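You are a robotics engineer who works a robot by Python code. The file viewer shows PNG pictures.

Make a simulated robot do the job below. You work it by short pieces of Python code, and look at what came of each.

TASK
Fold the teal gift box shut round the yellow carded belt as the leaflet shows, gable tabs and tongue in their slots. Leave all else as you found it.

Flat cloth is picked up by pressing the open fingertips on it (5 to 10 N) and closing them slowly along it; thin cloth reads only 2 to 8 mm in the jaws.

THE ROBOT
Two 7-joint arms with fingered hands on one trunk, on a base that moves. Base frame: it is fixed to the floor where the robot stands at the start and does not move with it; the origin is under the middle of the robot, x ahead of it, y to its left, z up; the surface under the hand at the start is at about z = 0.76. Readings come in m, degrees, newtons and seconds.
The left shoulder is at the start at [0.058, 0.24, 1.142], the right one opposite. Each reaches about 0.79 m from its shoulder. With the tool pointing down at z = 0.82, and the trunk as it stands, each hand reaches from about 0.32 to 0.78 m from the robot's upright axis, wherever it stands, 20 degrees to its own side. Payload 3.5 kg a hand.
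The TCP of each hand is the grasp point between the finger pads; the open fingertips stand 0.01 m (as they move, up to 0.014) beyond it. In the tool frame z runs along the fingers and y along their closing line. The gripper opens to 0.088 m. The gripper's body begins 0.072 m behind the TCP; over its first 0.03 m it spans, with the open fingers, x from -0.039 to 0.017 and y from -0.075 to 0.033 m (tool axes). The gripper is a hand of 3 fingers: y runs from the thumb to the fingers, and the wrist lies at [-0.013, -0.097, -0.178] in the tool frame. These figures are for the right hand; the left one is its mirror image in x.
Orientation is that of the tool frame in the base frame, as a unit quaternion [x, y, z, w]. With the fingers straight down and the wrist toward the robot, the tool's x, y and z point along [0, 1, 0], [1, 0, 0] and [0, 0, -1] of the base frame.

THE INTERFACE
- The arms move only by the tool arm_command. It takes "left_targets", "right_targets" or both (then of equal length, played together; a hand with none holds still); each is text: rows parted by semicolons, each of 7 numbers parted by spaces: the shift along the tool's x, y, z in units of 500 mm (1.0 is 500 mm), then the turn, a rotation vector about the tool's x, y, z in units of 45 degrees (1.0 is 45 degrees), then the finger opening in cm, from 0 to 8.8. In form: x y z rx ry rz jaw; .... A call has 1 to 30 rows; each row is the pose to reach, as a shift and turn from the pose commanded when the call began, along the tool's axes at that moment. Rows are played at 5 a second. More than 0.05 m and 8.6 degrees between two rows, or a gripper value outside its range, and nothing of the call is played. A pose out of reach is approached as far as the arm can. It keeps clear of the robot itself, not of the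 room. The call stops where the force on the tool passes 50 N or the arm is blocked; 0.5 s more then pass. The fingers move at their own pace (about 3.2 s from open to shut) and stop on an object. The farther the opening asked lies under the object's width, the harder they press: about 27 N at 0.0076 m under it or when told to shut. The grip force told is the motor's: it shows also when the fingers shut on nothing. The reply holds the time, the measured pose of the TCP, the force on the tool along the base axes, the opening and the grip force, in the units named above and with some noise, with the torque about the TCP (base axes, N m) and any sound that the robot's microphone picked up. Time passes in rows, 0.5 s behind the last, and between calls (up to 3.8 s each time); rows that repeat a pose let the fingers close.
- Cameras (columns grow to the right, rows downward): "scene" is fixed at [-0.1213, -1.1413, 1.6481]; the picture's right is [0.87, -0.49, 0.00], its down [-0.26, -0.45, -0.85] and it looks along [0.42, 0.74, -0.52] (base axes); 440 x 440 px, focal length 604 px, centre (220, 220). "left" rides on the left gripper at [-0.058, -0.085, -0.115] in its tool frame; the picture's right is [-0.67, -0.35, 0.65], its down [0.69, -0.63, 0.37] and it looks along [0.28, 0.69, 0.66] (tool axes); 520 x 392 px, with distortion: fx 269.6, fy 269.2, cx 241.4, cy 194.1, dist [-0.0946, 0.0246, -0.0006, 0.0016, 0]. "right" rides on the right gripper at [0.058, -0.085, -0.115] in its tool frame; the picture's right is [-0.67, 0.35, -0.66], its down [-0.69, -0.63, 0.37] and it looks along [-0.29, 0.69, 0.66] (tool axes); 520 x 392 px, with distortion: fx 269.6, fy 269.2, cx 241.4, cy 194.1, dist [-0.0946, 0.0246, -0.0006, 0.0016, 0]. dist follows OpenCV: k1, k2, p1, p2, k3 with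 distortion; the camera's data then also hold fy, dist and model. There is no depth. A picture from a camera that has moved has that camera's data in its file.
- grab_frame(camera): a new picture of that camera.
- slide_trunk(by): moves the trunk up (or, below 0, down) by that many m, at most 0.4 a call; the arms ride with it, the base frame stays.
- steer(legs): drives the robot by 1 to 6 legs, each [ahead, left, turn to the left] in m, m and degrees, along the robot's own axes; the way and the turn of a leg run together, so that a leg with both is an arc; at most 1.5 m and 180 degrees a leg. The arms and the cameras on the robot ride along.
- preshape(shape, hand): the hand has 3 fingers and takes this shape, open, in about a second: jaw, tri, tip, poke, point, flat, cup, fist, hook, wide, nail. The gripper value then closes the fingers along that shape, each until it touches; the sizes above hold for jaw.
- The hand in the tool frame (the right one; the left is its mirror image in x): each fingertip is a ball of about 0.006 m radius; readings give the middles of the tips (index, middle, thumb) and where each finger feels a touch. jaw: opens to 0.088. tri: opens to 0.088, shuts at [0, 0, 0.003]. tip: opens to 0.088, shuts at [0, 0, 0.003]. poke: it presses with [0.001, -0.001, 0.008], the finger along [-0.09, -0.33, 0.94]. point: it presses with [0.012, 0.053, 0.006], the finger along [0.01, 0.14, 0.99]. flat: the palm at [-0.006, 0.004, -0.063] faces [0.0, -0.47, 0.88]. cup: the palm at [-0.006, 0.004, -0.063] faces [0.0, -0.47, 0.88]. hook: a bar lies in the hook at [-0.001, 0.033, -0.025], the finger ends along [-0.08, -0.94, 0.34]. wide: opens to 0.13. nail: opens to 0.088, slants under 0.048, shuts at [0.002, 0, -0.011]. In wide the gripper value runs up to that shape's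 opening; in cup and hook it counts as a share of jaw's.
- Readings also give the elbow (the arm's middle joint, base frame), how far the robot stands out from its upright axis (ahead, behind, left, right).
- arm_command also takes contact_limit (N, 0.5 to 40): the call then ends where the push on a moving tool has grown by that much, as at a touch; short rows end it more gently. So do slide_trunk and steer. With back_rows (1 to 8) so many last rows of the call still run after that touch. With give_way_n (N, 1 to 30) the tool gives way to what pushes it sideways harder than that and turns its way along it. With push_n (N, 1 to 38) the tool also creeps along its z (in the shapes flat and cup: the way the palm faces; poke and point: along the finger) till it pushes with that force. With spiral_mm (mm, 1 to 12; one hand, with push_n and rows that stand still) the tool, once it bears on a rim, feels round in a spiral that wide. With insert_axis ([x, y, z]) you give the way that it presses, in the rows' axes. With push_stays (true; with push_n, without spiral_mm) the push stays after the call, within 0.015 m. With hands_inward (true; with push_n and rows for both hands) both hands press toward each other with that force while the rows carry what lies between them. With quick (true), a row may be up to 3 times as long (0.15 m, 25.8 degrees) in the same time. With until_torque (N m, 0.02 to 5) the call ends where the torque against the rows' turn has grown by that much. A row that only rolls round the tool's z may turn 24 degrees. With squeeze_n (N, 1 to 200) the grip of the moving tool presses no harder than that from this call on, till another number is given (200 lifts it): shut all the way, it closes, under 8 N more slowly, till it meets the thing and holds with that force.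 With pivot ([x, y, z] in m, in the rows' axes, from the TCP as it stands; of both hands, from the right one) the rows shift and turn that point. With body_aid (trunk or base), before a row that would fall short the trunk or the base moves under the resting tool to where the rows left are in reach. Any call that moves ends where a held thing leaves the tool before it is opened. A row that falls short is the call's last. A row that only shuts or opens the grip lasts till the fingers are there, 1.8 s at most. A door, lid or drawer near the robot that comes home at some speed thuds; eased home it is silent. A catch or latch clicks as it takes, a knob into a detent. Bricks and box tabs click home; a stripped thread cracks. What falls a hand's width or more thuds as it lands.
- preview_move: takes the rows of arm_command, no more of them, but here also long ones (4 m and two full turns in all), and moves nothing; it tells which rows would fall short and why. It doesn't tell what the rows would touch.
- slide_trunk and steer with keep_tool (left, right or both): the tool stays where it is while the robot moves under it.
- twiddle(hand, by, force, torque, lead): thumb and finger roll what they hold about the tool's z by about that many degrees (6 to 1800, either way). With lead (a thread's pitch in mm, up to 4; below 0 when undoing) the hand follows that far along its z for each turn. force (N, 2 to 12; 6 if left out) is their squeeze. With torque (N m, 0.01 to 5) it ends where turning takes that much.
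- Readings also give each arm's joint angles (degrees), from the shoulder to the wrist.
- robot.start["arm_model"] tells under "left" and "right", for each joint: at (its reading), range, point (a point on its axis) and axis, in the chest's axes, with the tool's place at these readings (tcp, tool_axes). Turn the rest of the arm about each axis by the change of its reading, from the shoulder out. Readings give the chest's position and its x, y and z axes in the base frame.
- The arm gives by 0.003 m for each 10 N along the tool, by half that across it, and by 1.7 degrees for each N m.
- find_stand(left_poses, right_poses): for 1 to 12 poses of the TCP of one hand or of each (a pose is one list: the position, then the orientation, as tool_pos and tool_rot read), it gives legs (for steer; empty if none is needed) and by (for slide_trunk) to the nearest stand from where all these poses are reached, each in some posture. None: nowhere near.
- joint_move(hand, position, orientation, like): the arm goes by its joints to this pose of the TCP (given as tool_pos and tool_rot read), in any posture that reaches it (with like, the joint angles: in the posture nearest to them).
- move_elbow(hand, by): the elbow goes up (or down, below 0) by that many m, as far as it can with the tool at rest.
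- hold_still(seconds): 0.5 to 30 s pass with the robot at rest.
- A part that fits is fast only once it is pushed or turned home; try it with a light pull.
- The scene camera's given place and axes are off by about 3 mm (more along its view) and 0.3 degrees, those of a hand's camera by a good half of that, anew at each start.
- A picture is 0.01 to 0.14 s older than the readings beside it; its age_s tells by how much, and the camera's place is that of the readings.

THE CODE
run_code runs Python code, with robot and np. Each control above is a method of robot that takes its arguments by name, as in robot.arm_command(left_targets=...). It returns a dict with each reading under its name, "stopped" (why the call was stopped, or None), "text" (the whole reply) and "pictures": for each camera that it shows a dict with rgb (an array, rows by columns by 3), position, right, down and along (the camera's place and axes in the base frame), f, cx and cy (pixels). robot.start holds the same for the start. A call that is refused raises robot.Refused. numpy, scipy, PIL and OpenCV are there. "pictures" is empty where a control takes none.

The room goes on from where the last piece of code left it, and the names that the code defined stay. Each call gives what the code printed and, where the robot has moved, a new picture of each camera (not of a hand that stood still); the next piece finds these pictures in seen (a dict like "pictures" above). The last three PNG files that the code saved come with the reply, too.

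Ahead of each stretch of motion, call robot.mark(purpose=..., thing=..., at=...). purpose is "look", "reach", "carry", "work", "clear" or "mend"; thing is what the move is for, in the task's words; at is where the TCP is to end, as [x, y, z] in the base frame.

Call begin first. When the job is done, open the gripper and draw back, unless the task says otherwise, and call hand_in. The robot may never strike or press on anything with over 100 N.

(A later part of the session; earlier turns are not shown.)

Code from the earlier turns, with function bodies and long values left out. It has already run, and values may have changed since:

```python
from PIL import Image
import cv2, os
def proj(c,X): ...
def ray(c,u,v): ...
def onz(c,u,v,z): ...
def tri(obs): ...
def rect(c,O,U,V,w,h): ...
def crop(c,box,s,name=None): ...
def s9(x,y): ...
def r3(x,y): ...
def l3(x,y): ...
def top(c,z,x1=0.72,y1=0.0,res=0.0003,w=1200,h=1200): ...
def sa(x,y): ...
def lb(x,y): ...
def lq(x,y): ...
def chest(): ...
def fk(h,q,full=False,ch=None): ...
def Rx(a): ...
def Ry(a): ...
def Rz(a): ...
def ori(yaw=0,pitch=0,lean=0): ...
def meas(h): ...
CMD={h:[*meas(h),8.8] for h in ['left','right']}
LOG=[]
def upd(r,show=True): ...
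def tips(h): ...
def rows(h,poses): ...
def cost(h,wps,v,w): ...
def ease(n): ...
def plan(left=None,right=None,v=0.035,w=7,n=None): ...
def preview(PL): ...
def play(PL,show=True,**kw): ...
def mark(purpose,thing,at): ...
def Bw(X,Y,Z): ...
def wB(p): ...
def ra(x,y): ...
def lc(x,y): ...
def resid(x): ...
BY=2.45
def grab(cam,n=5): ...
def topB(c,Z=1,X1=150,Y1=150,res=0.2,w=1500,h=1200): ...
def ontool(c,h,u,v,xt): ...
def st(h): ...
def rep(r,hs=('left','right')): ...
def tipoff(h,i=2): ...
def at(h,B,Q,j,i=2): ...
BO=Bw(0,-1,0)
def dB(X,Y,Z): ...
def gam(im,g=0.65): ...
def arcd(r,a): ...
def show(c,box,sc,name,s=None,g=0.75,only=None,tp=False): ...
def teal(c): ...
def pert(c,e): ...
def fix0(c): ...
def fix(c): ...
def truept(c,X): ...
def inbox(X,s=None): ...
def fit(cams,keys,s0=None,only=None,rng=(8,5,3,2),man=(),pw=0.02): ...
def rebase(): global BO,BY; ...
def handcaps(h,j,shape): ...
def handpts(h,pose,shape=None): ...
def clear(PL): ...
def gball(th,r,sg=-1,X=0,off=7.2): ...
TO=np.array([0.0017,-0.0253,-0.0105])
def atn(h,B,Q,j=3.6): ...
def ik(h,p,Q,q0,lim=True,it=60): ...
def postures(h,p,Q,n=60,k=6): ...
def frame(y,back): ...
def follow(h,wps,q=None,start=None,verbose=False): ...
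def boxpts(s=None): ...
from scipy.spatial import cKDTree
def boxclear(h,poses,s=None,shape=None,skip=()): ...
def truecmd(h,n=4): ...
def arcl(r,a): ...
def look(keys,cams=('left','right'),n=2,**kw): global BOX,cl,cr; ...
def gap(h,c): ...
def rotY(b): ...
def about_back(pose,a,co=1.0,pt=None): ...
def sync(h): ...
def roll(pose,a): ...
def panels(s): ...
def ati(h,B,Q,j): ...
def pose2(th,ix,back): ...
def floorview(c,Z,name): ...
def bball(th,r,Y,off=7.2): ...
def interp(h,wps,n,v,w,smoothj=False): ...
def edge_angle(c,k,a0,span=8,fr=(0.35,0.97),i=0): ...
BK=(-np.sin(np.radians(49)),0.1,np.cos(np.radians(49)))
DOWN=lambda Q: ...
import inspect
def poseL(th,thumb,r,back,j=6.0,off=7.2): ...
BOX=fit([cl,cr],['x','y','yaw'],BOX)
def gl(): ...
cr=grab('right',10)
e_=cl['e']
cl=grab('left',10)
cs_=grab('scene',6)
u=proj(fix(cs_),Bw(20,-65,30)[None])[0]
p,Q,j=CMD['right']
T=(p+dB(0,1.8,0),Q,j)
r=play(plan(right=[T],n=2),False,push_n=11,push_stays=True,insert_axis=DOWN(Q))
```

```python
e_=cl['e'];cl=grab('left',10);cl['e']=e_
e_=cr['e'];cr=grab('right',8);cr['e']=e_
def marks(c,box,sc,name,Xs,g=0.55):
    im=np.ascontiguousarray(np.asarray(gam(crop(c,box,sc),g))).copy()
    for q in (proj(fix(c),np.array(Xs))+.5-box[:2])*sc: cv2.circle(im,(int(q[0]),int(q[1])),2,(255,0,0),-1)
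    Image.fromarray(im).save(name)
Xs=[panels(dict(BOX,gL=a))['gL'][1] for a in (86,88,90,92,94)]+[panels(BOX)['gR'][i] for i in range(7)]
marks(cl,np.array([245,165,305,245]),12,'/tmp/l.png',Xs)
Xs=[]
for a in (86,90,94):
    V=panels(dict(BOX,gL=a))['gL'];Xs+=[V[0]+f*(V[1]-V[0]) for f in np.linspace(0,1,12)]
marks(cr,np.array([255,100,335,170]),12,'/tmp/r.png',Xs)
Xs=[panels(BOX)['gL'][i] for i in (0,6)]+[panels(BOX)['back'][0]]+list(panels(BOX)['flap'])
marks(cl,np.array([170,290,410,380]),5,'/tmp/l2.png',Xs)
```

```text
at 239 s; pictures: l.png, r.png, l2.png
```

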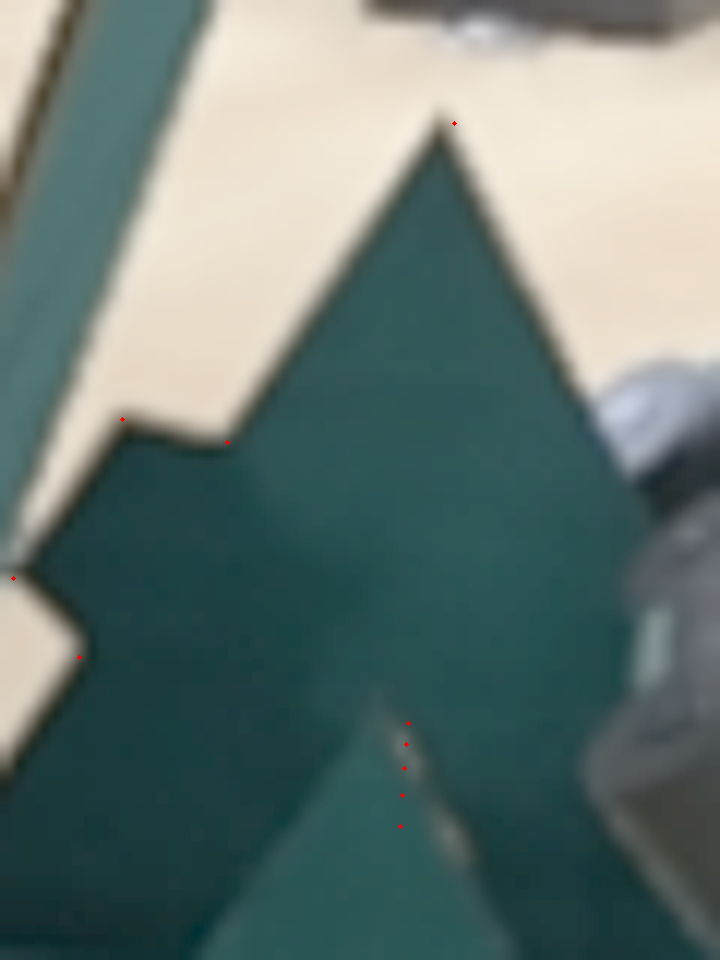

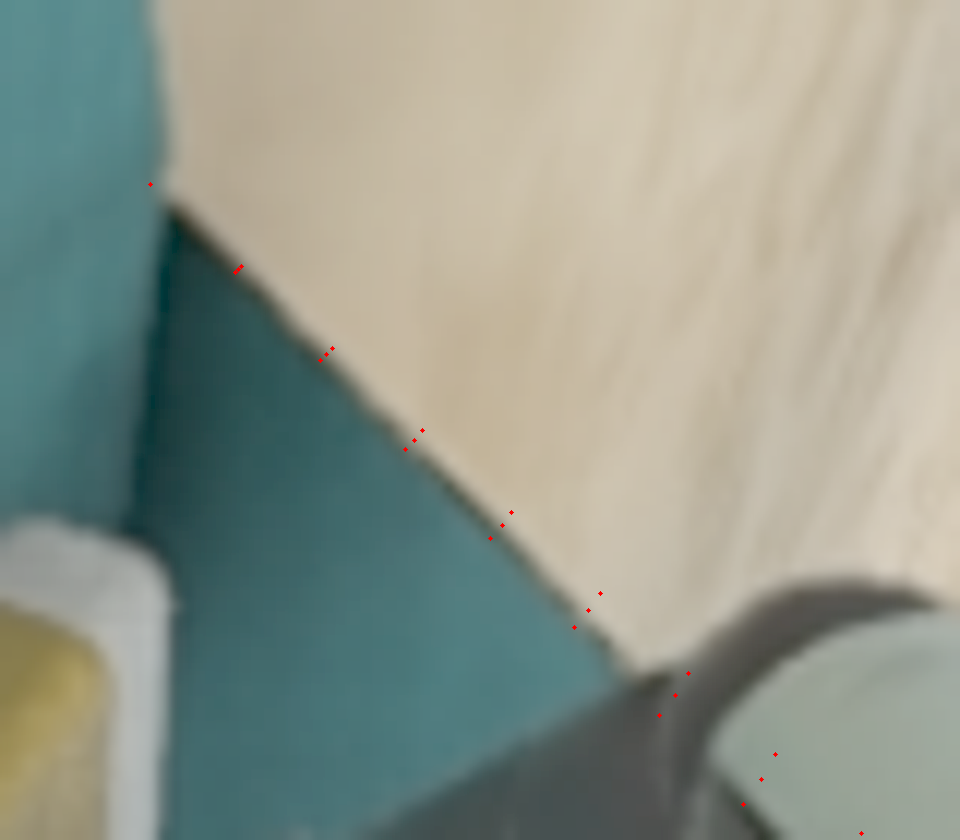

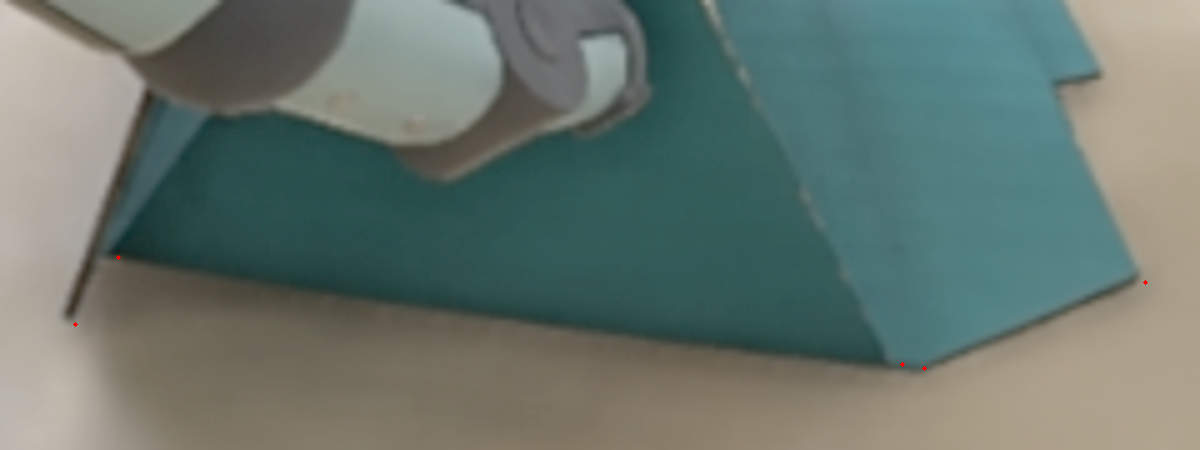

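```python
p,Q,j=CMD['left'];T=(p+dB(0,2.2,0),Q,j)
mark('work','left gable tab to its slot',T[0])
r=play(plan(left=[T],n=2),False);rep(r)
gl();gl()
e_=cl['e'];cl=grab('left',8);cl['e']=e_
Xs=[panels(dict(BOX,gL=a))['gL'][1] for a in (86,88,90,92,94)]+[panels(BOX)['gR'][i] for i in range(7)]
marks(cl,np.array([245,165,305,245]),12,'/tmp/l.png',Xs)
Xs=[panels(BOX)['gL'][i] for i in (0,6)]+[panels(BOX)['back'][0]]+list(panels(BOX)['flap'])
marks(cl,np.array([170,290,410,380]),5,'/tmp/l2.png',Xs)
show(cr,np.array([195,315,255,360]),16,'/tmp/r.png',None,g=0.6)
```

```text
t 239.8 stopped: None {'right_still pressing with': 11}
left TCP [12.3 46.6 56.9] cmd [12.4 49.6 57.8] F [0.7, -0.7, -0.3] M [-0.02, -0.01, 0.02] w 0.0607 0.1
   tips [[28.9, 17.1, 70.0], [37.8, 75.2, 70.7], [-7.9, 73.0, 41.6]] touch [[-0.0024, 0.033, 0.0067], None, None] q [33.6, 17.7, -25.9, 73.9, 120.8, -57.5, -18.2] elb [0.2154, 0.2996, 0.8897]
right TCP [ -8.8 -32.5  27.2] cmd [ -8.5 -32.1  25.2] F [-0.7, -1.8, 10.3] M [0.37, 0.14, 0.04] w 0.0745 0.1
   tips [[-5.8, 2.6, 17.9], [-33.6, -30.6, 58.9], [-6.6, -78.8, 33.6]] touch [[0.0022, 0.04, 0.0096], None, None] q [68.4, 58.1, -91.6, 104.2, 53.1, -10.7, -46.7] elb [0.2925, -0.4323, 1.084]
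fit {'x': -2.6, 'y': 0.04, 'yaw': 0.91, 'gL': 89.41, 'back': 107.14} [120, 95] rms 0.47 [[0.2, 0.3, 1.2, -0.1, -0.1, 0.3], [0.7, -0.5, 0.7, 0.1, 0.1, -0.3]]
left tips seen [[31.9, 15.6, 69.1], [41.8, 73.5, 70.0], [-3.8, 72.1, 40.6]]
right tips seen [[-3.3, 4.2, 18.3], [-31.7, -28.6, 59.3], [-5.2, -77.2, 34.2]]
gR 90.4 gL 88.2
fit {'x': -2.39, 'y': 0.15, 'yaw': 0.85, 'gL': 88.3, 'back': 106.68} [126, 92] rms 0.45 [[0.2, 0.4, 1.2, -0.1, -0.1, 0.3], [0.8, -0.5, 0.7, 0.1, 0.2, -0.2]]
left tips seen [[31.7, 15.5, 69.0], [41.5, 73.5, 70.0], [-4.1, 72.1, 40.6]]
right tips seen [[-3.5, 4.1, 18.5], [-31.9, -28.8, 59.5], [-5.3, -77.4, 34.3]]
gR 90.3 gL 89.2
at 241 s; pictures: scene, l.png, l2.png, r.png
```

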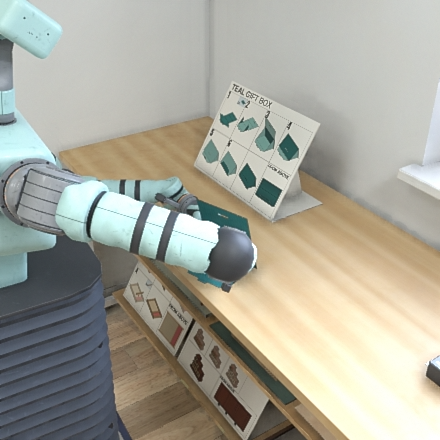

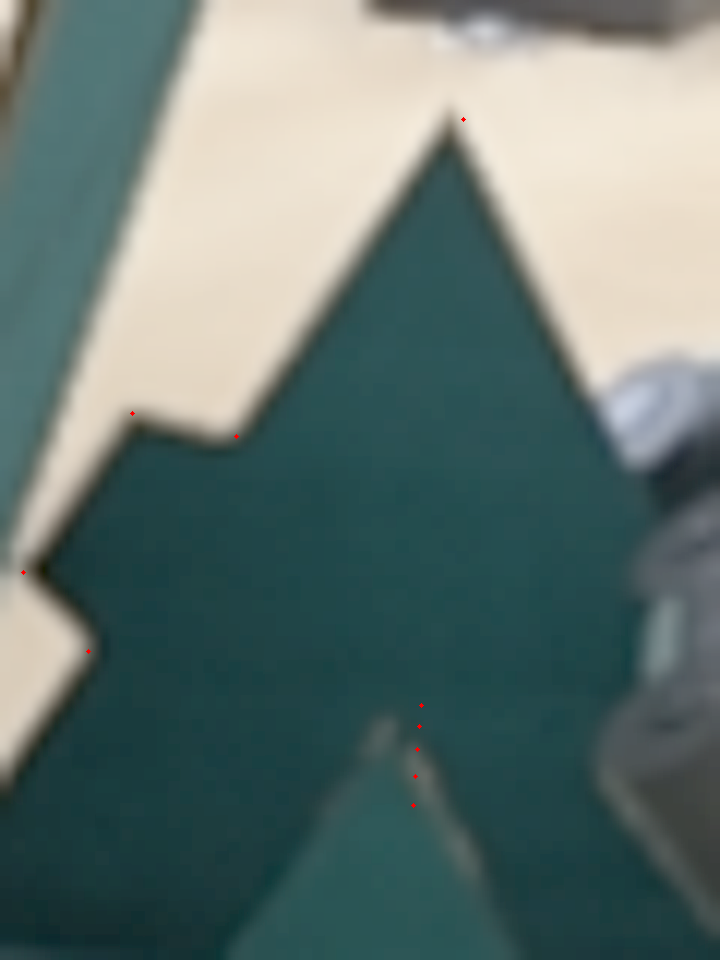

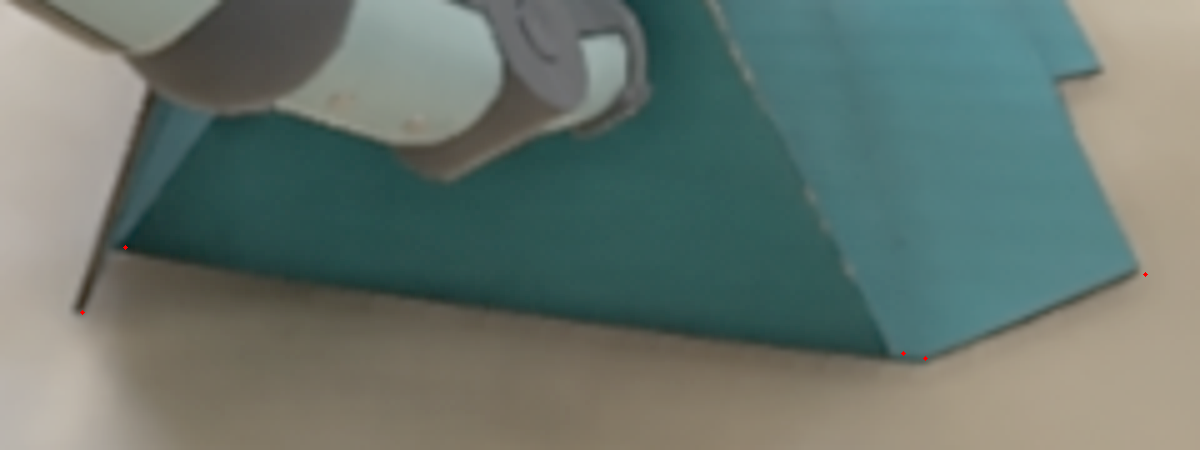

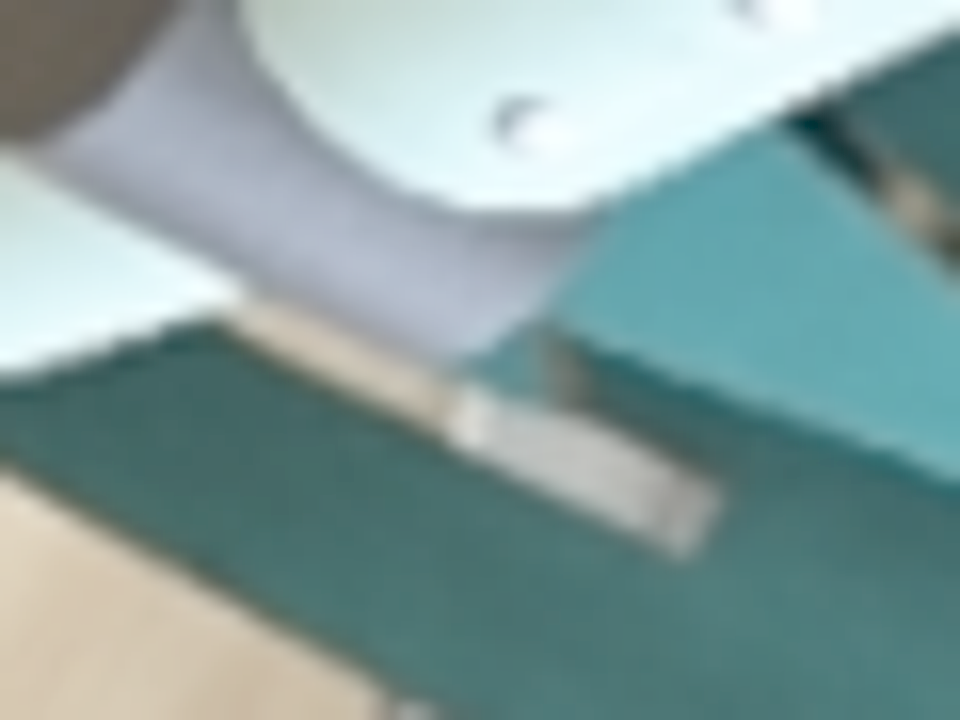

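```python
p,Q,j=CMD['left'];T=(p+dB(-8,-0.4,-3),Q,j)
mark('work','back panel onto the gable tabs',T[0])
r=play(plan(left=[T],n=7),False);rep(r)
BOX.update(back=112);gl()
show(cr,np.array([130,230,310,392]),6,'/tmp/r.png',None,g=0.6,only=['gR','sR','back'])
show(cl,np.array([160,130,420,392]),4,'/tmp/l.png',None,g=0.6,only=['gR','gL','back','flap'])
```

```text
t 243.3 stopped: None {'right_still pressing with': 11}
left TCP [ 3.5 46.4 54.8] cmd [ 4.4 49.2 54.8] F [-0.1, 0.3, -0.4] M [0.01, 0.02, 0.02] w 0.0588 0.1
   tips [[20.1, 16.8, 67.9], [29.0, 74.9, 68.6], [-16.7, 72.7, 39.5]] touch [[-0.002, 0.032, 0.0072], None, None] q [32.4, 17.6, -26.4, 75.4, 119.8, -56.6, -18.0] elb [0.212, 0.2959, 0.8867]
right TCP [ -9.4 -31.1  28.5] cmd [ -8.5 -32.1  25.2] F [-0.2, -1.7, 12.1] M [0.45, 0.16, 0.02] w 0.0745 0.0
   tips [[-6.4, 4.1, 19.2], [-34.3, -29.1, 60.2], [-7.3, -77.4, 34.9]] touch [[0.0029, 0.0392, 0.0097], None, None] q [68.6, 58.1, -91.8, 104.3, 53.2, -10.4, -46.7] elb [0.2956, -0.4331, 1.0864]
fit {'x': -2.56, 'y': -0.45, 'yaw': 0.96, 'gL': 87.96, 'back': 114.75} [66, 106] rms 0.45 [[-0.1, 1.0, 1.0, -0.0, -0.1, 0.1], [0.4, -0.4, 0.3, 0.0, 0.0, -0.2]]
left tips seen [[23.5, 16.3, 66.6], [33.3, 74.3, 67.4], [-12.4, 72.8, 38.2]]
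right tips seen [[-4.0, 5.4, 19.4], [-32.5, -27.3, 60.4], [-6.2, -76.0, 35.3]]
gR 91.4 gL 87.5
at 244 s; pictures: scene, left, r.png, l.png
```

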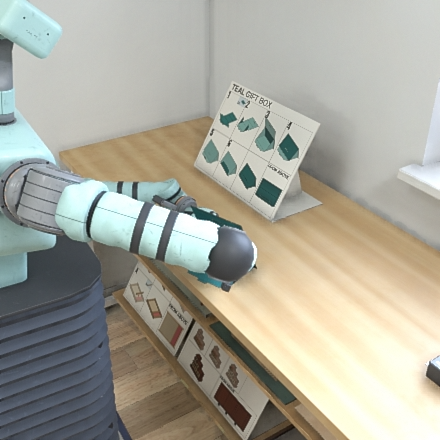

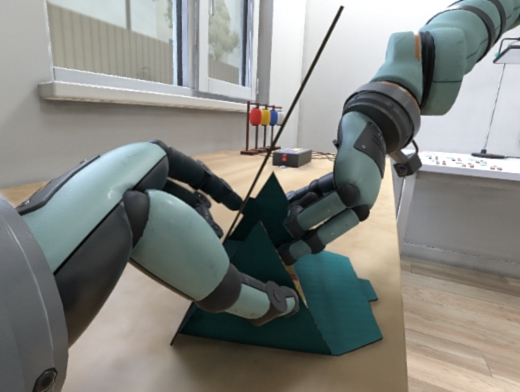

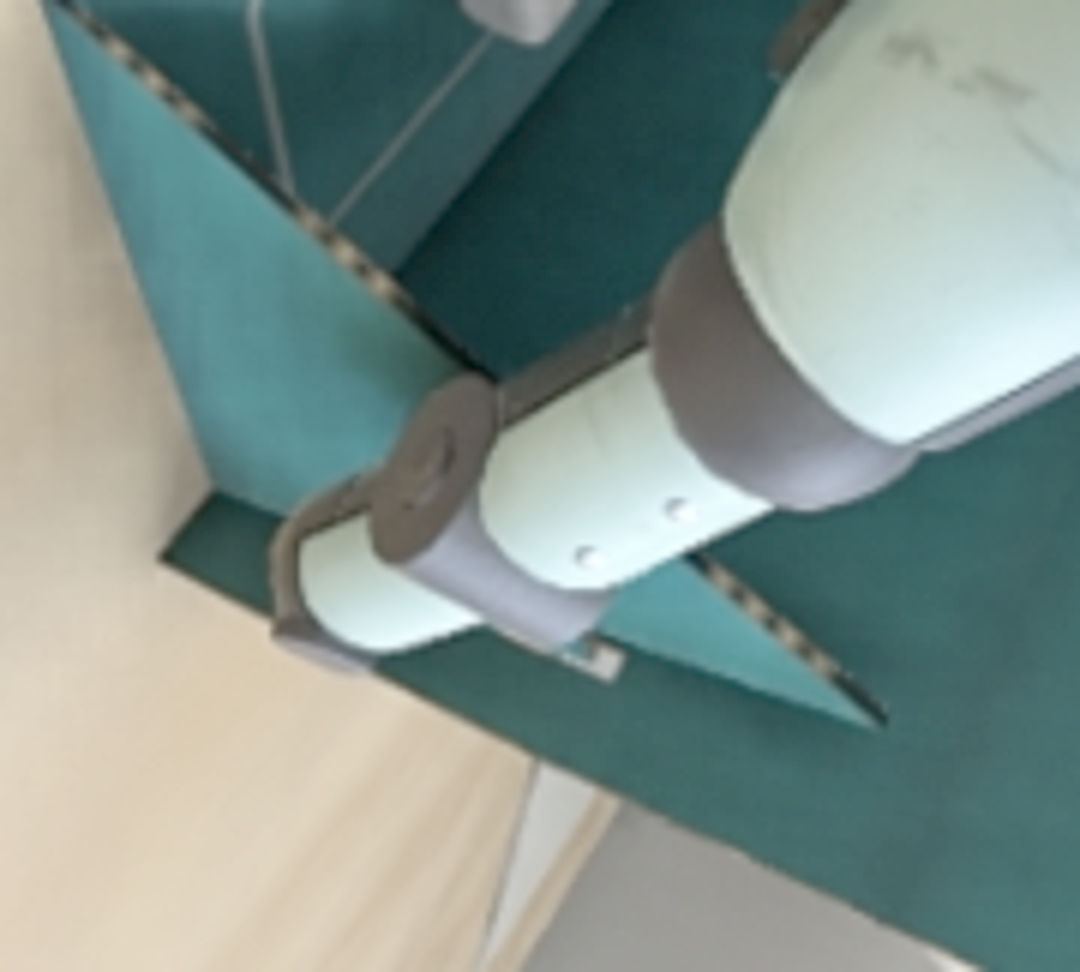

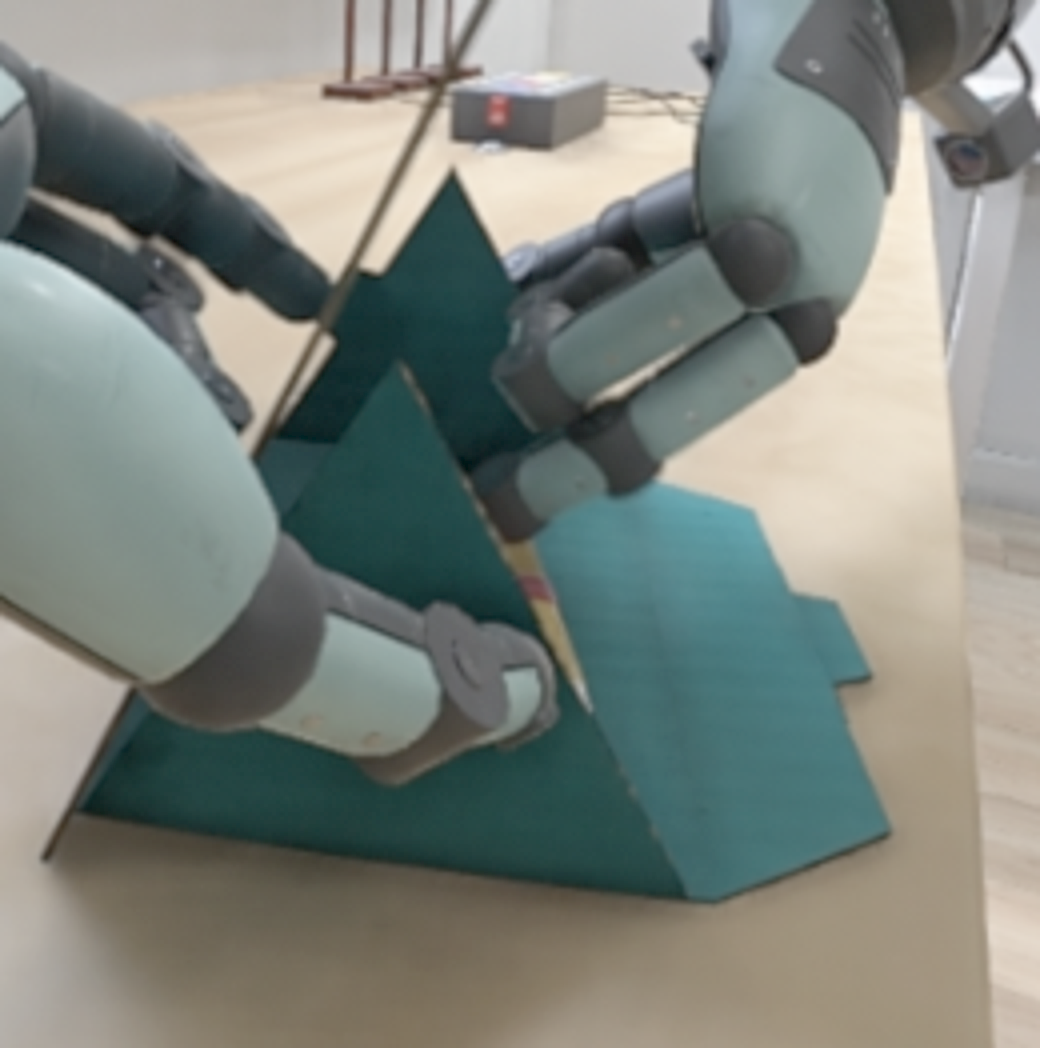

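```python
p,Q,j=CMD['left'];T=(p+dB(-8.5,0.5,-4.5),Q,j)
mark('work','back panel home on the gable tabs',T[0])
r=play(plan(left=[T],n=7),False);rep(r);print([l for l in r['text'].split('\n') if not l.startswith(('left_','right_','chest','trunk','robot','stands'))])
BOX.update(back=120,gL=90,gR=90);look(['x','y','yaw','back','front'],n=3)
show(cr,np.array([130,230,310,392]),6,'/tmp/r.png',None,g=0.6,only=['gR','sR','back'])
show(cl,np.array([160,130,420,392]),4,'/tmp/l.png',None,g=0.6,only=['gR','gL','back','flap'])
```

```text
t 245.9 stopped: None {'right_still pressing with': 11, 'heard': 'click, click'}
left TCP [-4.9 47.1 51.8] cmd [-4.1 49.7 50.3] F [2.3, -0.1, 1.2] M [0.06, -0.01, -0.03] w 0.0589 0.0
   tips [[12.0, 17.8, 65.4], [20.2, 75.2, 64.7], [-25.0, 73.5, 36.5]] touch [[-0.001, 0.034, 0.0067], [0.0067, -0.0007, -0.0214], None] q [31.1, 17.5, -26.7, 76.7, 118.9, -55.9, -18.1] elb [0.2043, 0.3018, 0.886]
right TCP [ -9.4 -31.   28.6] cmd [ -8.5 -32.1  25.2] F [-0.5, -1.6, 12.4] M [0.43, 0.09, -0.02] w 0.0733 0.0
   tips [[-7.6, 4.2, 19.5], [-34.2, -29.1, 60.4], [-7.2, -77.3, 34.9]] touch [[0.0037, 0.0402, 0.0103], None, None] q [68.4, 58.1, -91.5, 104.5, 53.1, -10.8, -46.5] elb [0.2925, -0.4294, 1.0831]
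['clock: 245.9', "left joints allow a turn about the tool's z of: [60.0, -20.0]", 'heard: click, click']
fit {'x': -2.31, 'y': -0.93, 'yaw': 0.94, 'back': 120.39, 'front': -0.27} [33, 105] rms 0.37 [[-0.1, 0.4, 0.2, -0.0, -0.1, 0.1], [0.2, -0.1, -0.1, -0.1, 0.1, -0.1]]
left tips seen [[14.9, 18.5, 64.8], [24.1, 75.8, 64.2], [-21.1, 74.8, 35.9]]
right tips seen [[-5.2, 5.3, 20.0], [-32.4, -27.5, 60.8], [-6.2, -76.2, 35.4]]
at 248 s; pictures: scene, left, r.png, l.png
```

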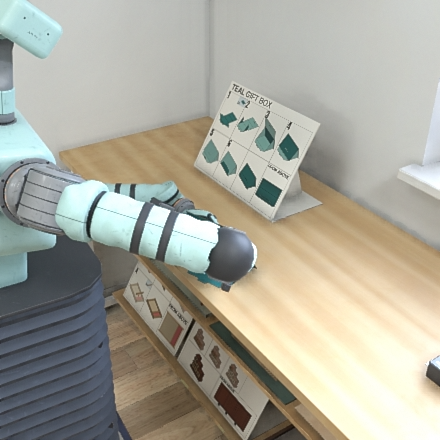

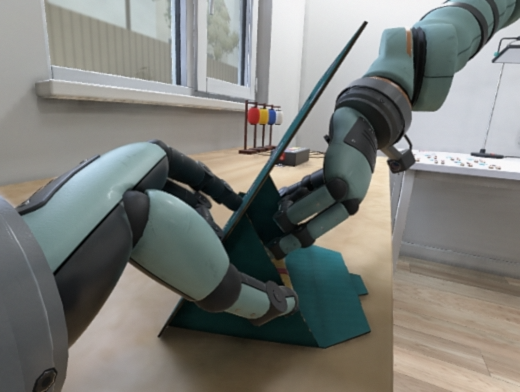

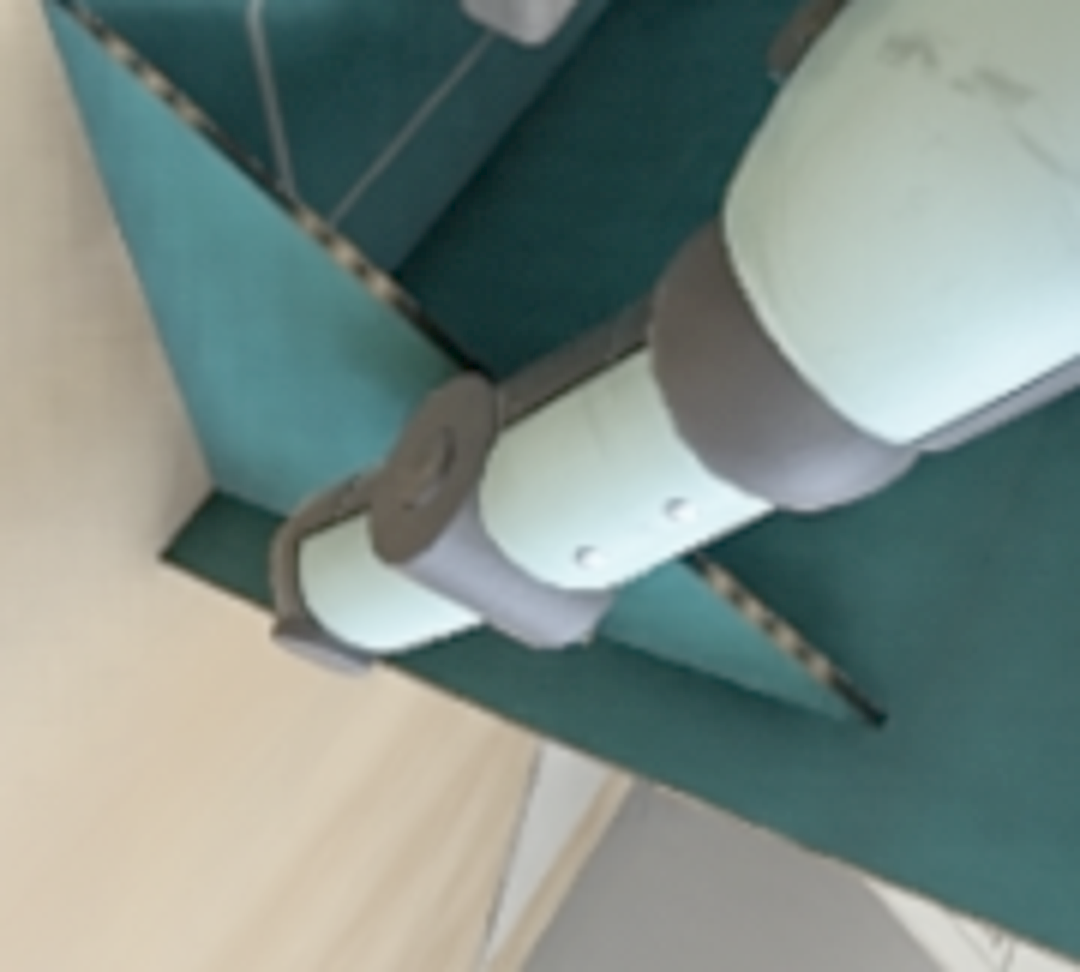

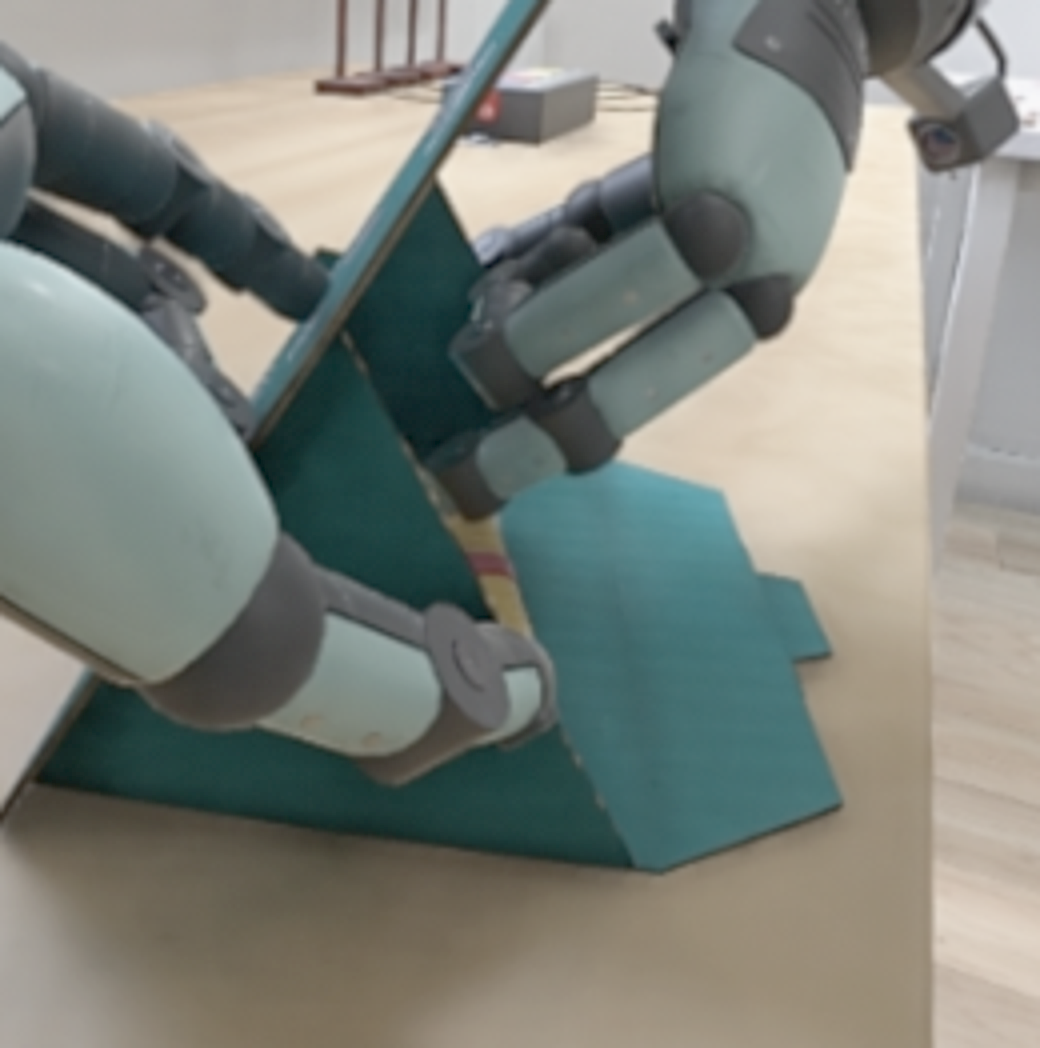

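```python
rebase();print(BO,BY)
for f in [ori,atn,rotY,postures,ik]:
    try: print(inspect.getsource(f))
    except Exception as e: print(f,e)
print(BK)
for x in LOG:
    for h in ('left','right'):
        if x.get(h+'_shape')=='nail' : print(x['clock'],h,x[h+'_gripper_width'],x[h+'_fingertips'],x.get(h+'_touch'),x[h+'_wrist_force'])
```

```text
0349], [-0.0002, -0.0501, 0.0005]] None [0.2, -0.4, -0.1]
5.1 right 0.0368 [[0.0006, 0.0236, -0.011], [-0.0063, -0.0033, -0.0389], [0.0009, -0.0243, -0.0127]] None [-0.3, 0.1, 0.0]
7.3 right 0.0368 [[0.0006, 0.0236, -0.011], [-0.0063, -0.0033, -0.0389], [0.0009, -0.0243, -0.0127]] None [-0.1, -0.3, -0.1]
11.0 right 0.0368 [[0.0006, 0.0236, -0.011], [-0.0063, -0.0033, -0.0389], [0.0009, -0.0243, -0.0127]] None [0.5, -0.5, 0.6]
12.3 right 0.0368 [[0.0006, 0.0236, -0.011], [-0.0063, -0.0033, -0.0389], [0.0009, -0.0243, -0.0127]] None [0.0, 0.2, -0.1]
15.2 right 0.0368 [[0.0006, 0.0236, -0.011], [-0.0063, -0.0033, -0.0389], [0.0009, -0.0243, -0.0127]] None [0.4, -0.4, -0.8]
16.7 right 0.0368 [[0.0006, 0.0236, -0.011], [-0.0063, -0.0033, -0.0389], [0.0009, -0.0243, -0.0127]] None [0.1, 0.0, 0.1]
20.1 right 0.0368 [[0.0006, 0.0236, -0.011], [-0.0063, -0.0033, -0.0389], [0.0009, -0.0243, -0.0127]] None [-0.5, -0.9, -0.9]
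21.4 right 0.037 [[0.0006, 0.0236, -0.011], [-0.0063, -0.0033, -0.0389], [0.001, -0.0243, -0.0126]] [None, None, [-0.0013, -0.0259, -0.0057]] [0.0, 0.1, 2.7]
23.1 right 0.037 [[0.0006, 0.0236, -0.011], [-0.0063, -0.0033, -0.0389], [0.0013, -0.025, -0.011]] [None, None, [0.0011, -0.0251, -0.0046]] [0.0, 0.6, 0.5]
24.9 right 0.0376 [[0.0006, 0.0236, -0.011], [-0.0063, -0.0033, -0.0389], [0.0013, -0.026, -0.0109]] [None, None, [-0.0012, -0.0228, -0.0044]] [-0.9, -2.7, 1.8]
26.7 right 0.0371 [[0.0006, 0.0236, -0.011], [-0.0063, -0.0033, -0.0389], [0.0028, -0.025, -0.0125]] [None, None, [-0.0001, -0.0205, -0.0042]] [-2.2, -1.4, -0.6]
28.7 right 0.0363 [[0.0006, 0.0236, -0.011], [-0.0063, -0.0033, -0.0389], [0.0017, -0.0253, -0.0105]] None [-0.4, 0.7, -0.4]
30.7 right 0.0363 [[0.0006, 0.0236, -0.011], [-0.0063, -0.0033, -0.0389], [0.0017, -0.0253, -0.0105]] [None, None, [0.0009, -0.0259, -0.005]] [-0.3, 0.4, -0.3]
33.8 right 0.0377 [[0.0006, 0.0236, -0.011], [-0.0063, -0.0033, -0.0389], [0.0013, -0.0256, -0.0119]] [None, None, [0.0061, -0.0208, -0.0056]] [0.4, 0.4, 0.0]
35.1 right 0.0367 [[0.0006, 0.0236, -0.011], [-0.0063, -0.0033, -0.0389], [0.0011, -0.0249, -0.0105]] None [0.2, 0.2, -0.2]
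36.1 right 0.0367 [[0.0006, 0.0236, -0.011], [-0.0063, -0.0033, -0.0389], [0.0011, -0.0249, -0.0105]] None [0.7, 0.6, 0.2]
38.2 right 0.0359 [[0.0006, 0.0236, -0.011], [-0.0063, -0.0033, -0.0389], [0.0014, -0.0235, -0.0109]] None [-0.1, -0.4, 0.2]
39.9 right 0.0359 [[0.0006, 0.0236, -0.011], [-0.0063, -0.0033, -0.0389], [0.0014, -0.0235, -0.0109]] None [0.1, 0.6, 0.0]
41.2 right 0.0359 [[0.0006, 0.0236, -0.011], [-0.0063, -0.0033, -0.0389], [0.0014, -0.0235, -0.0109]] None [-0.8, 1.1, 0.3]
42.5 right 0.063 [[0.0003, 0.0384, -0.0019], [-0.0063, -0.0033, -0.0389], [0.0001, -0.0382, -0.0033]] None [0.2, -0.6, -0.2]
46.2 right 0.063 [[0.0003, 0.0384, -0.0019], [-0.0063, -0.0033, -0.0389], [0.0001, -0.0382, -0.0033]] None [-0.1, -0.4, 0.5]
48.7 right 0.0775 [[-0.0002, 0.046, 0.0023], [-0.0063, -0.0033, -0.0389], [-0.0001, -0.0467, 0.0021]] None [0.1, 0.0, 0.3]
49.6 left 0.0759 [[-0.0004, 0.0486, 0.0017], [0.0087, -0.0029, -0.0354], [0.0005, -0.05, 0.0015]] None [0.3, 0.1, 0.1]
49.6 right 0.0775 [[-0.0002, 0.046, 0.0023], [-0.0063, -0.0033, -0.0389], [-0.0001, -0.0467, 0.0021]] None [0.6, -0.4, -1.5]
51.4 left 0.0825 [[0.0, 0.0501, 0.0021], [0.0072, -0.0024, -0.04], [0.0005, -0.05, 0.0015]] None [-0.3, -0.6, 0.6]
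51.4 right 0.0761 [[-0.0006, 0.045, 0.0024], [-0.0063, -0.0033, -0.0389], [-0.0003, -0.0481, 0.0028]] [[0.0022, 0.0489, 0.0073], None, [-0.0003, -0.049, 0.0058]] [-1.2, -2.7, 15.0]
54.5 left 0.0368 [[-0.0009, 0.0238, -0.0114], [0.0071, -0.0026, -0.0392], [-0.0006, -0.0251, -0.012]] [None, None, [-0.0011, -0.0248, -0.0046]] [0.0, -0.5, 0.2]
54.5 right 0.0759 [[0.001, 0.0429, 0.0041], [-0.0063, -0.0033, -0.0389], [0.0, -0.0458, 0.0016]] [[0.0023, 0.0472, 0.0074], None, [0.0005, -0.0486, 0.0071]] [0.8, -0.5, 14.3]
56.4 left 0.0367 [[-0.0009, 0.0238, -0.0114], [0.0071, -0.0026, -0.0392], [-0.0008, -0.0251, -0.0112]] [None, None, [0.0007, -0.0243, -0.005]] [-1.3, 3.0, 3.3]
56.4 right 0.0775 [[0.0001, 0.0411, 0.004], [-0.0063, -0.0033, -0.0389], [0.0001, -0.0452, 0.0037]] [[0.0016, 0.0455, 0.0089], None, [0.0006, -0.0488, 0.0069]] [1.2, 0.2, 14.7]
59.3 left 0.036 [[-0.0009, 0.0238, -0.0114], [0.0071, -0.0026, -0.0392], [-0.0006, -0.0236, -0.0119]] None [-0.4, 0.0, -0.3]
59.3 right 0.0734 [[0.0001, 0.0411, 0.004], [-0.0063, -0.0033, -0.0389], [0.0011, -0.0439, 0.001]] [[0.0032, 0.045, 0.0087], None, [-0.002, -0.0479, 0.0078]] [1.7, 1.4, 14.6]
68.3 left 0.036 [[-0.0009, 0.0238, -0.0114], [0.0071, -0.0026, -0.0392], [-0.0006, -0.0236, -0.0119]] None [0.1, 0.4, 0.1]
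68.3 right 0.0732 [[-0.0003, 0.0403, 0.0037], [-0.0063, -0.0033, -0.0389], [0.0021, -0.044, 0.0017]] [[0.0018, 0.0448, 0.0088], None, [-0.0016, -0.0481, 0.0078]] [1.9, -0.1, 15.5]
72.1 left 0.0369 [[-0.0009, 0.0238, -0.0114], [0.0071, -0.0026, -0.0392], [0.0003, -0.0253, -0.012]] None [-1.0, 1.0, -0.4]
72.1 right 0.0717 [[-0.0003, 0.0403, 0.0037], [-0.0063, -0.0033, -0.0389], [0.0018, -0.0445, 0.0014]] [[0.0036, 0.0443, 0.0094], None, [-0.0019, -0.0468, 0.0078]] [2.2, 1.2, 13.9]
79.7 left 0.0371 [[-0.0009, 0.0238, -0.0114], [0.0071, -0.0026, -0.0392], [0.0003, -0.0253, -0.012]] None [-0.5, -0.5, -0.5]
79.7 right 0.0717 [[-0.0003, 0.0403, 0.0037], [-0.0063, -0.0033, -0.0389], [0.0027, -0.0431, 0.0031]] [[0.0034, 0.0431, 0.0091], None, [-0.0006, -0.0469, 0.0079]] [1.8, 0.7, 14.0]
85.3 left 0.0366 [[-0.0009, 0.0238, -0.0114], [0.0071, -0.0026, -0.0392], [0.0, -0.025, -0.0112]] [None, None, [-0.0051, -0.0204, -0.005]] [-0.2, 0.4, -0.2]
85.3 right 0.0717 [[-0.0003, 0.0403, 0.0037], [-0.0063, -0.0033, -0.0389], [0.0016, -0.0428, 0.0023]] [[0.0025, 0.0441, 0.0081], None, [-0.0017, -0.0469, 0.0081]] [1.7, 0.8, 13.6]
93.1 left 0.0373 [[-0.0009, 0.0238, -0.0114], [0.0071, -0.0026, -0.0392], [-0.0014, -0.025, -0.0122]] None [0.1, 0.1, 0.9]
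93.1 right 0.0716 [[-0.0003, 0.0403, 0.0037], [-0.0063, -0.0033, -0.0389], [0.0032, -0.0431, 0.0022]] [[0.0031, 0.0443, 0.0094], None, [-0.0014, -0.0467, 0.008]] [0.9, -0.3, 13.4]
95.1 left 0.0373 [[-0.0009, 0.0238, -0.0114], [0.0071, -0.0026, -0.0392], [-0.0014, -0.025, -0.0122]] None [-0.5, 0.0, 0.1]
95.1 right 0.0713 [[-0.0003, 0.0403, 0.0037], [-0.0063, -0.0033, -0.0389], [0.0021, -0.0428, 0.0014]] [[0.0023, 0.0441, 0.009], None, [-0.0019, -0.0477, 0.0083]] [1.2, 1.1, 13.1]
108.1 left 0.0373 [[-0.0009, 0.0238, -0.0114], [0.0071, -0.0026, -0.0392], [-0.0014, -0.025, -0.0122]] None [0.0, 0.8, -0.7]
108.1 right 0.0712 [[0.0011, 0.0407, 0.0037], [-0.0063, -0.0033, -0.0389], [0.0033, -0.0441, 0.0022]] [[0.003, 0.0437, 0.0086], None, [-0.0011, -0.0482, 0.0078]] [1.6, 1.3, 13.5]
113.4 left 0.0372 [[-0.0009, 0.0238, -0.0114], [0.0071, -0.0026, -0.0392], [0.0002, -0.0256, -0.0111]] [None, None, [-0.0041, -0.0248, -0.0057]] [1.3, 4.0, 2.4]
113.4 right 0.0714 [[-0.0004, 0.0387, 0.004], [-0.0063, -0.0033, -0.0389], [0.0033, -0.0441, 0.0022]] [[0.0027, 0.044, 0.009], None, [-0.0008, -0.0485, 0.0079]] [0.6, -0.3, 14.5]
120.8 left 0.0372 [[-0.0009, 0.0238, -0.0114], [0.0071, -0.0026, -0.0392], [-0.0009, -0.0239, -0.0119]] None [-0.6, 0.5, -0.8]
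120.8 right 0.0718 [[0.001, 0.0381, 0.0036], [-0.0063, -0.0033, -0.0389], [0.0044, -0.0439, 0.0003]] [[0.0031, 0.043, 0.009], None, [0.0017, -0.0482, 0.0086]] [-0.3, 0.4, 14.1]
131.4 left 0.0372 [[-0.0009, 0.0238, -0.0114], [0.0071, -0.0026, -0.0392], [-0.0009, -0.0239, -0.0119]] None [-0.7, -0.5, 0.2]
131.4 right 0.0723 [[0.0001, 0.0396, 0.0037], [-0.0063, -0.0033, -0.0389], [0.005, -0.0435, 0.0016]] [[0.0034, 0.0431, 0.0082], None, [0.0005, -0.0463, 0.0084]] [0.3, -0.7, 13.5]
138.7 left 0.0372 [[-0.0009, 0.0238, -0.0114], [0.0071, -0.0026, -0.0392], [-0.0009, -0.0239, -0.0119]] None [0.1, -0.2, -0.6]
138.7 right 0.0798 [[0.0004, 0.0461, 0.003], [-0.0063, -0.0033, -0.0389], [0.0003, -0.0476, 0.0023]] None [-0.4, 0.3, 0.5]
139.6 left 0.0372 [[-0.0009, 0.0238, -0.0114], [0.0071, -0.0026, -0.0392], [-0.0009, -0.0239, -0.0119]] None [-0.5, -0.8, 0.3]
at 248 s; pictures: none, as the robot has not moved
```

```python
print(BO,BY)
SH=dict(BOX,back=120,front=120,gL=90,gR=90)
def roof(Yt,Yi,r,back):
    z=79.1-r*0.866+3.3;x=r*0.5+5.7
    return pose2((-x,Yt,z),(x,Yi,z),back)
def nq(yaw,pitch):
    y=np.array([np.cos(np.radians(yaw))*np.cos(np.radians(pitch)),np.sin(np.radians(yaw))*np.cos(np.radians(pitch)),np.sin(np.radians(pitch))])
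    return frame(y,(0,0,1))
def hh(L,R_,sl='jaw',sr='nail'):
    (A,ra_),(B,rb_)=handpts('left',L,sl),handpts('right',R_,sr)
    D=np.linalg.norm(A[:,None]-B[None],axis=2)-ra_[:,None]-rb_[None];i,j=np.unravel_index(D.argmin(),D.shape)
    return f'{D.min()*1000:.0f}({i//7},{j//7})'
RN=[atn('right',(-90,8,7),nq(45,6),0.8),atn('right',(-71,8,11),nq(45,10),0.8),atn('right',(-78,23,7),nq(45,6),0.8),atn('right',(-57,23,32),nq(45,25),0.8)]
boxclear('right',RN,SH,'nail',skip=('flap','tong'))
for Yt,Yi,r_,bk in [(35,30,35,(0.1,0.6,0.8)),(50,40,35,(0.15,0.6,0.8)),(50,35,35,(0.25,0.68,0.7)),(40,25,35,(0.25,0.75,0.6)),(55,40,30,(0.25,0.7,0.67))]:
    L=roof(Yt,Yi,r_,bk);print(Yt,Yi,r_,bk,L[2],[hh(L,x) for x in RN]);follow('left',[L])
    P_,R_=handpts('left',L,'jaw');Kk,X=boxpts(SH);dd,ii=cKDTree(X).query(P_);print('   ',(1000*(dd-R_)).reshape(-1,7).min(1).round(0))
p,Q,j=CMD['right']
follow('right',[(p+dB(-70,-10,20),Q,j),atn('right',(-135,0,40),nq(45,10),0.8),RN[0]])
```

```text
[ 0.49607563 -0.07068608  0.76      ] 22.585245975001936
right box ['front/3:9', 'front/3:-3', 'front/3:-1', 'front/3:4']
35 30 35 (0.1, 0.6, 0.8) 3.42 ['3(1,9)', '-5(1,9)', '-11(1,9)', '-10(1,5)']
left [16.0, -9.0, -24.0, 105.0, 12.0, -77.0, 78.0] err 0.0001 [0.12 0.17 0.85]
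    [ -0.  14.  18.   1.  12.  25.  -3.   9.  20.  22.  53. 118.]
50 40 35 (0.15, 0.6, 0.8) 3.5 ['14(1,9)', '-1(0,5)', '-5(1,9)', '-12(0,4)']
left [18.0, -1.0, -25.0, 107.0, 22.0, -77.0, 77.0] err 0.0001 [0.13 0.22 0.85]
    [ -0.  13.  16.   0.  12.  26.  -2.   9.  19.  27.  60. 116.]
50 35 35 (0.25, 0.68, 0.7) 3.63 ['16(0,9)', '-1(0,5)', '-2(1,9)', '-11(0,3)']
left [19.0, 6.0, -25.0, 105.0, 33.0, -65.0, 72.0] err 0.0001 [0.14 0.25 0.85]
    [ -0.  10.  12.   0.  12.  26.  -2.   9.  19.  27.  57. 111.]
40 25 35 (0.25, 0.75, 0.6) 3.63 ['12(0,9)', '-2(0,5)', '-6(1,9)', '-13(0,4)']
left [18.0, 5.0, -24.0, 102.0, 36.0, -56.0, 67.0] err 0.0001 [0.13 0.24 0.85]
    [ -0.   8.   5.   1.  12.  26.  -2.   9.  20.  23.  49. 105.]
55 40 30 (0.25, 0.7, 0.67) 3.15 ['20(0,9)', '4(0,5)', '2(0,9)', '-8(0,4)']
left [20.0, 9.0, -26.0, 105.0, 38.0, -62.0, 71.0] err 0.0001 [0.14 0.27 0.85]
    [ -0.   9.  14.   0.  12.  27.  -2.  10.  20.  32.  64. 115.]
right [51.0, 52.0, -70.0, 108.0, 68.0, -38.0, 10.0] err 0.0002 [ 0.26 -0.43  1.01]
at 248 s; pictures: none, as the robot has not moved
```

```python
print(TO)
def atn(h,B,Q,j=3.6): return (Bw(*B)-Q@np.array([0.001*(1 if h=='right' else -1),-(j*5+6.3)/1000,-0.012]),Q,j)
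RN=[atn('right',(-90,8,7),nq(45,6),0.8),atn('right',(-71,8,11),nq(45,10),0.8),atn('right',(-78,23,7),nq(45,6),0.8),atn('right',(-57,23,32),nq(45,25),0.8),atn('right',(-78,-38,7),nq(45,6),0.8),atn('right',(-57,-38,32),nq(45,25),0.8),atn('right',(-57,0,32),nq(45,35),0.8)]
boxclear('right',RN,SH,'nail',skip=('flap','tong'))
for Yt,Yi,r_,bk in [(10,5,25,(0.1,0.6,0.8)),(25,20,25,(0.1,0.6,0.8)),(35,30,35,(0.1,0.6,0.8)),(35,25,28,(0.2,0.65,0.73)),(50,40,35,(0.15,0.6,0.8)),(40,25,35,(0.25,0.75,0.6)),(55,40,30,(0.25,0.7,0.67))]:
    L=roof(Yt,Yi,r_,bk);print(Yt,Yi,r_,bk,L[2],[hh(L,x) for x in RN])
```

```text
[ 0.0017 -0.0253 -0.0105]
right box ['floor/3:17', 'front/3:4', 'front/3:7', 'front/3:8', 'front/3:7', 'front/3:8', 'front/3:12']
10 5 25 (0.1, 0.6, 0.8) 2.42 ['17(1,9)', '-0(1,9)', '10(1,9)', '-5(1,8)', '26(0,9)', '14(0,4)', '-4(1,4)']
25 20 25 (0.1, 0.6, 0.8) 2.42 ['19(1,9)', '4(1,9)', '6(1,9)', '-5(1,8)', '36(0,9)', '27(0,4)', '5(1,4)']
35 30 35 (0.1, 0.6, 0.8) 3.42 ['18(1,9)', '8(1,9)', '0(1,9)', '-12(1,4)', '39(0,5)', '37(0,4)', '8(0,4)']
35 25 28 (0.2, 0.65, 0.73) 2.81 ['24(1,9)', '12(0,9)', '7(1,9)', '-7(1,4)', '43(0,5)', '36(0,4)', '11(0,4)']
50 40 35 (0.15, 0.6, 0.8) 3.5 ['29(0,9)', '13(0,5)', '10(1,9)', '-2(0,4)', '51(0,4)', '51(0,4)', '21(0,4)']
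40 25 35 (0.25, 0.75, 0.6) 3.63 ['25(0,9)', '10(0,5)', '8(1,9)', '-5(0,4)', '43(0,5)', '42(0,4)', '13(0,4)']
55 40 30 (0.25, 0.7, 0.67) 3.15 ['33(0,9)', '19(0,5)', '16(0,9)', '3(0,4)', '58(0,4)', '56(0,4)', '26(0,4)']
at 248 s; pictures: none, as the robot has not moved
```

```python
sync('right')
p,Q,j=CMD['right']
T1=(p+dB(0,-3,2.5),Q,j);T2=(p+dB(7,-18,2.5),Q,j)
boxclear('right',[T1,T2],BOX)
mark('mend','yellow carded belt to the middle of the box floor',T2[0])
r=play(plan(right=[T1,T2],n=8),False,push_n=2.5,insert_axis=DOWN(Q));rep(r)
look(['x','y','yaw','back'],n=2)
floorview(cr,14,'/tmp/f.png')
```

```text
right true cmd [ -6.6 -32.2  25. ] mine [ -6.7 -31.   25.2] meas [ -7.5 -29.9  28.6]
right box ['gR/0:9', 'floor/3:10']
right true cmd [  0.  -47.   30.4] mine [  0.4 -50.2  27.5] meas [  0.  -50.   29.8]
t 250.2 stopped: None {}
left TCP [-1.4 46.8 50.3] cmd [-1.  50.7 50.3] F [0.6, 0.1, 0.3] M [-0.04, 0.01, -0.02] w 0.0589 0.1
   tips [[13.4, 18.7, 62.6], [24.9, 75.5, 63.7], [-21.5, 73.0, 33.4]] touch None q [31.0, 17.5, -26.8, 76.9, 118.8, -55.8, -18.1] elb [0.2045, 0.303, 0.8815]
right TCP [  0.  -50.   29.8] cmd [  0.  -47.   30.4] F [0.9, 0.0, 0.5] M [-0.01, 0.0, 0.01] w 0.0764 0.2
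   tips [[2.6, -13.5, 18.8], [-24.6, -47.2, 61.6], [1.4, -96.2, 36.9]] touch None q [74.7, 58.7, -99.1, 102.0, 56.0, -5.2, -48.9] elb [0.3036, -0.4244, 1.1061]
fit {'x': -3.98, 'y': 0.17, 'yaw': 0.48, 'back': 120.09} [100, 98] rms 0.47 [[-0.1, 0.4, 0.7, -0.1, -0.1, 0.2], [0.1, -0.6, 0.4, 0.1, 0.1, -0.2]]
left tips seen [[17.9, 17.9, 61.7], [29.8, 74.6, 63.1], [-16.5, 72.5, 32.6]]
right tips seen [[6.1, -12.9, 18.6], [-21.4, -46.3, 61.4], [4.4, -95.5, 36.8]]
at 251 s; pictures: scene, right, f.png
```

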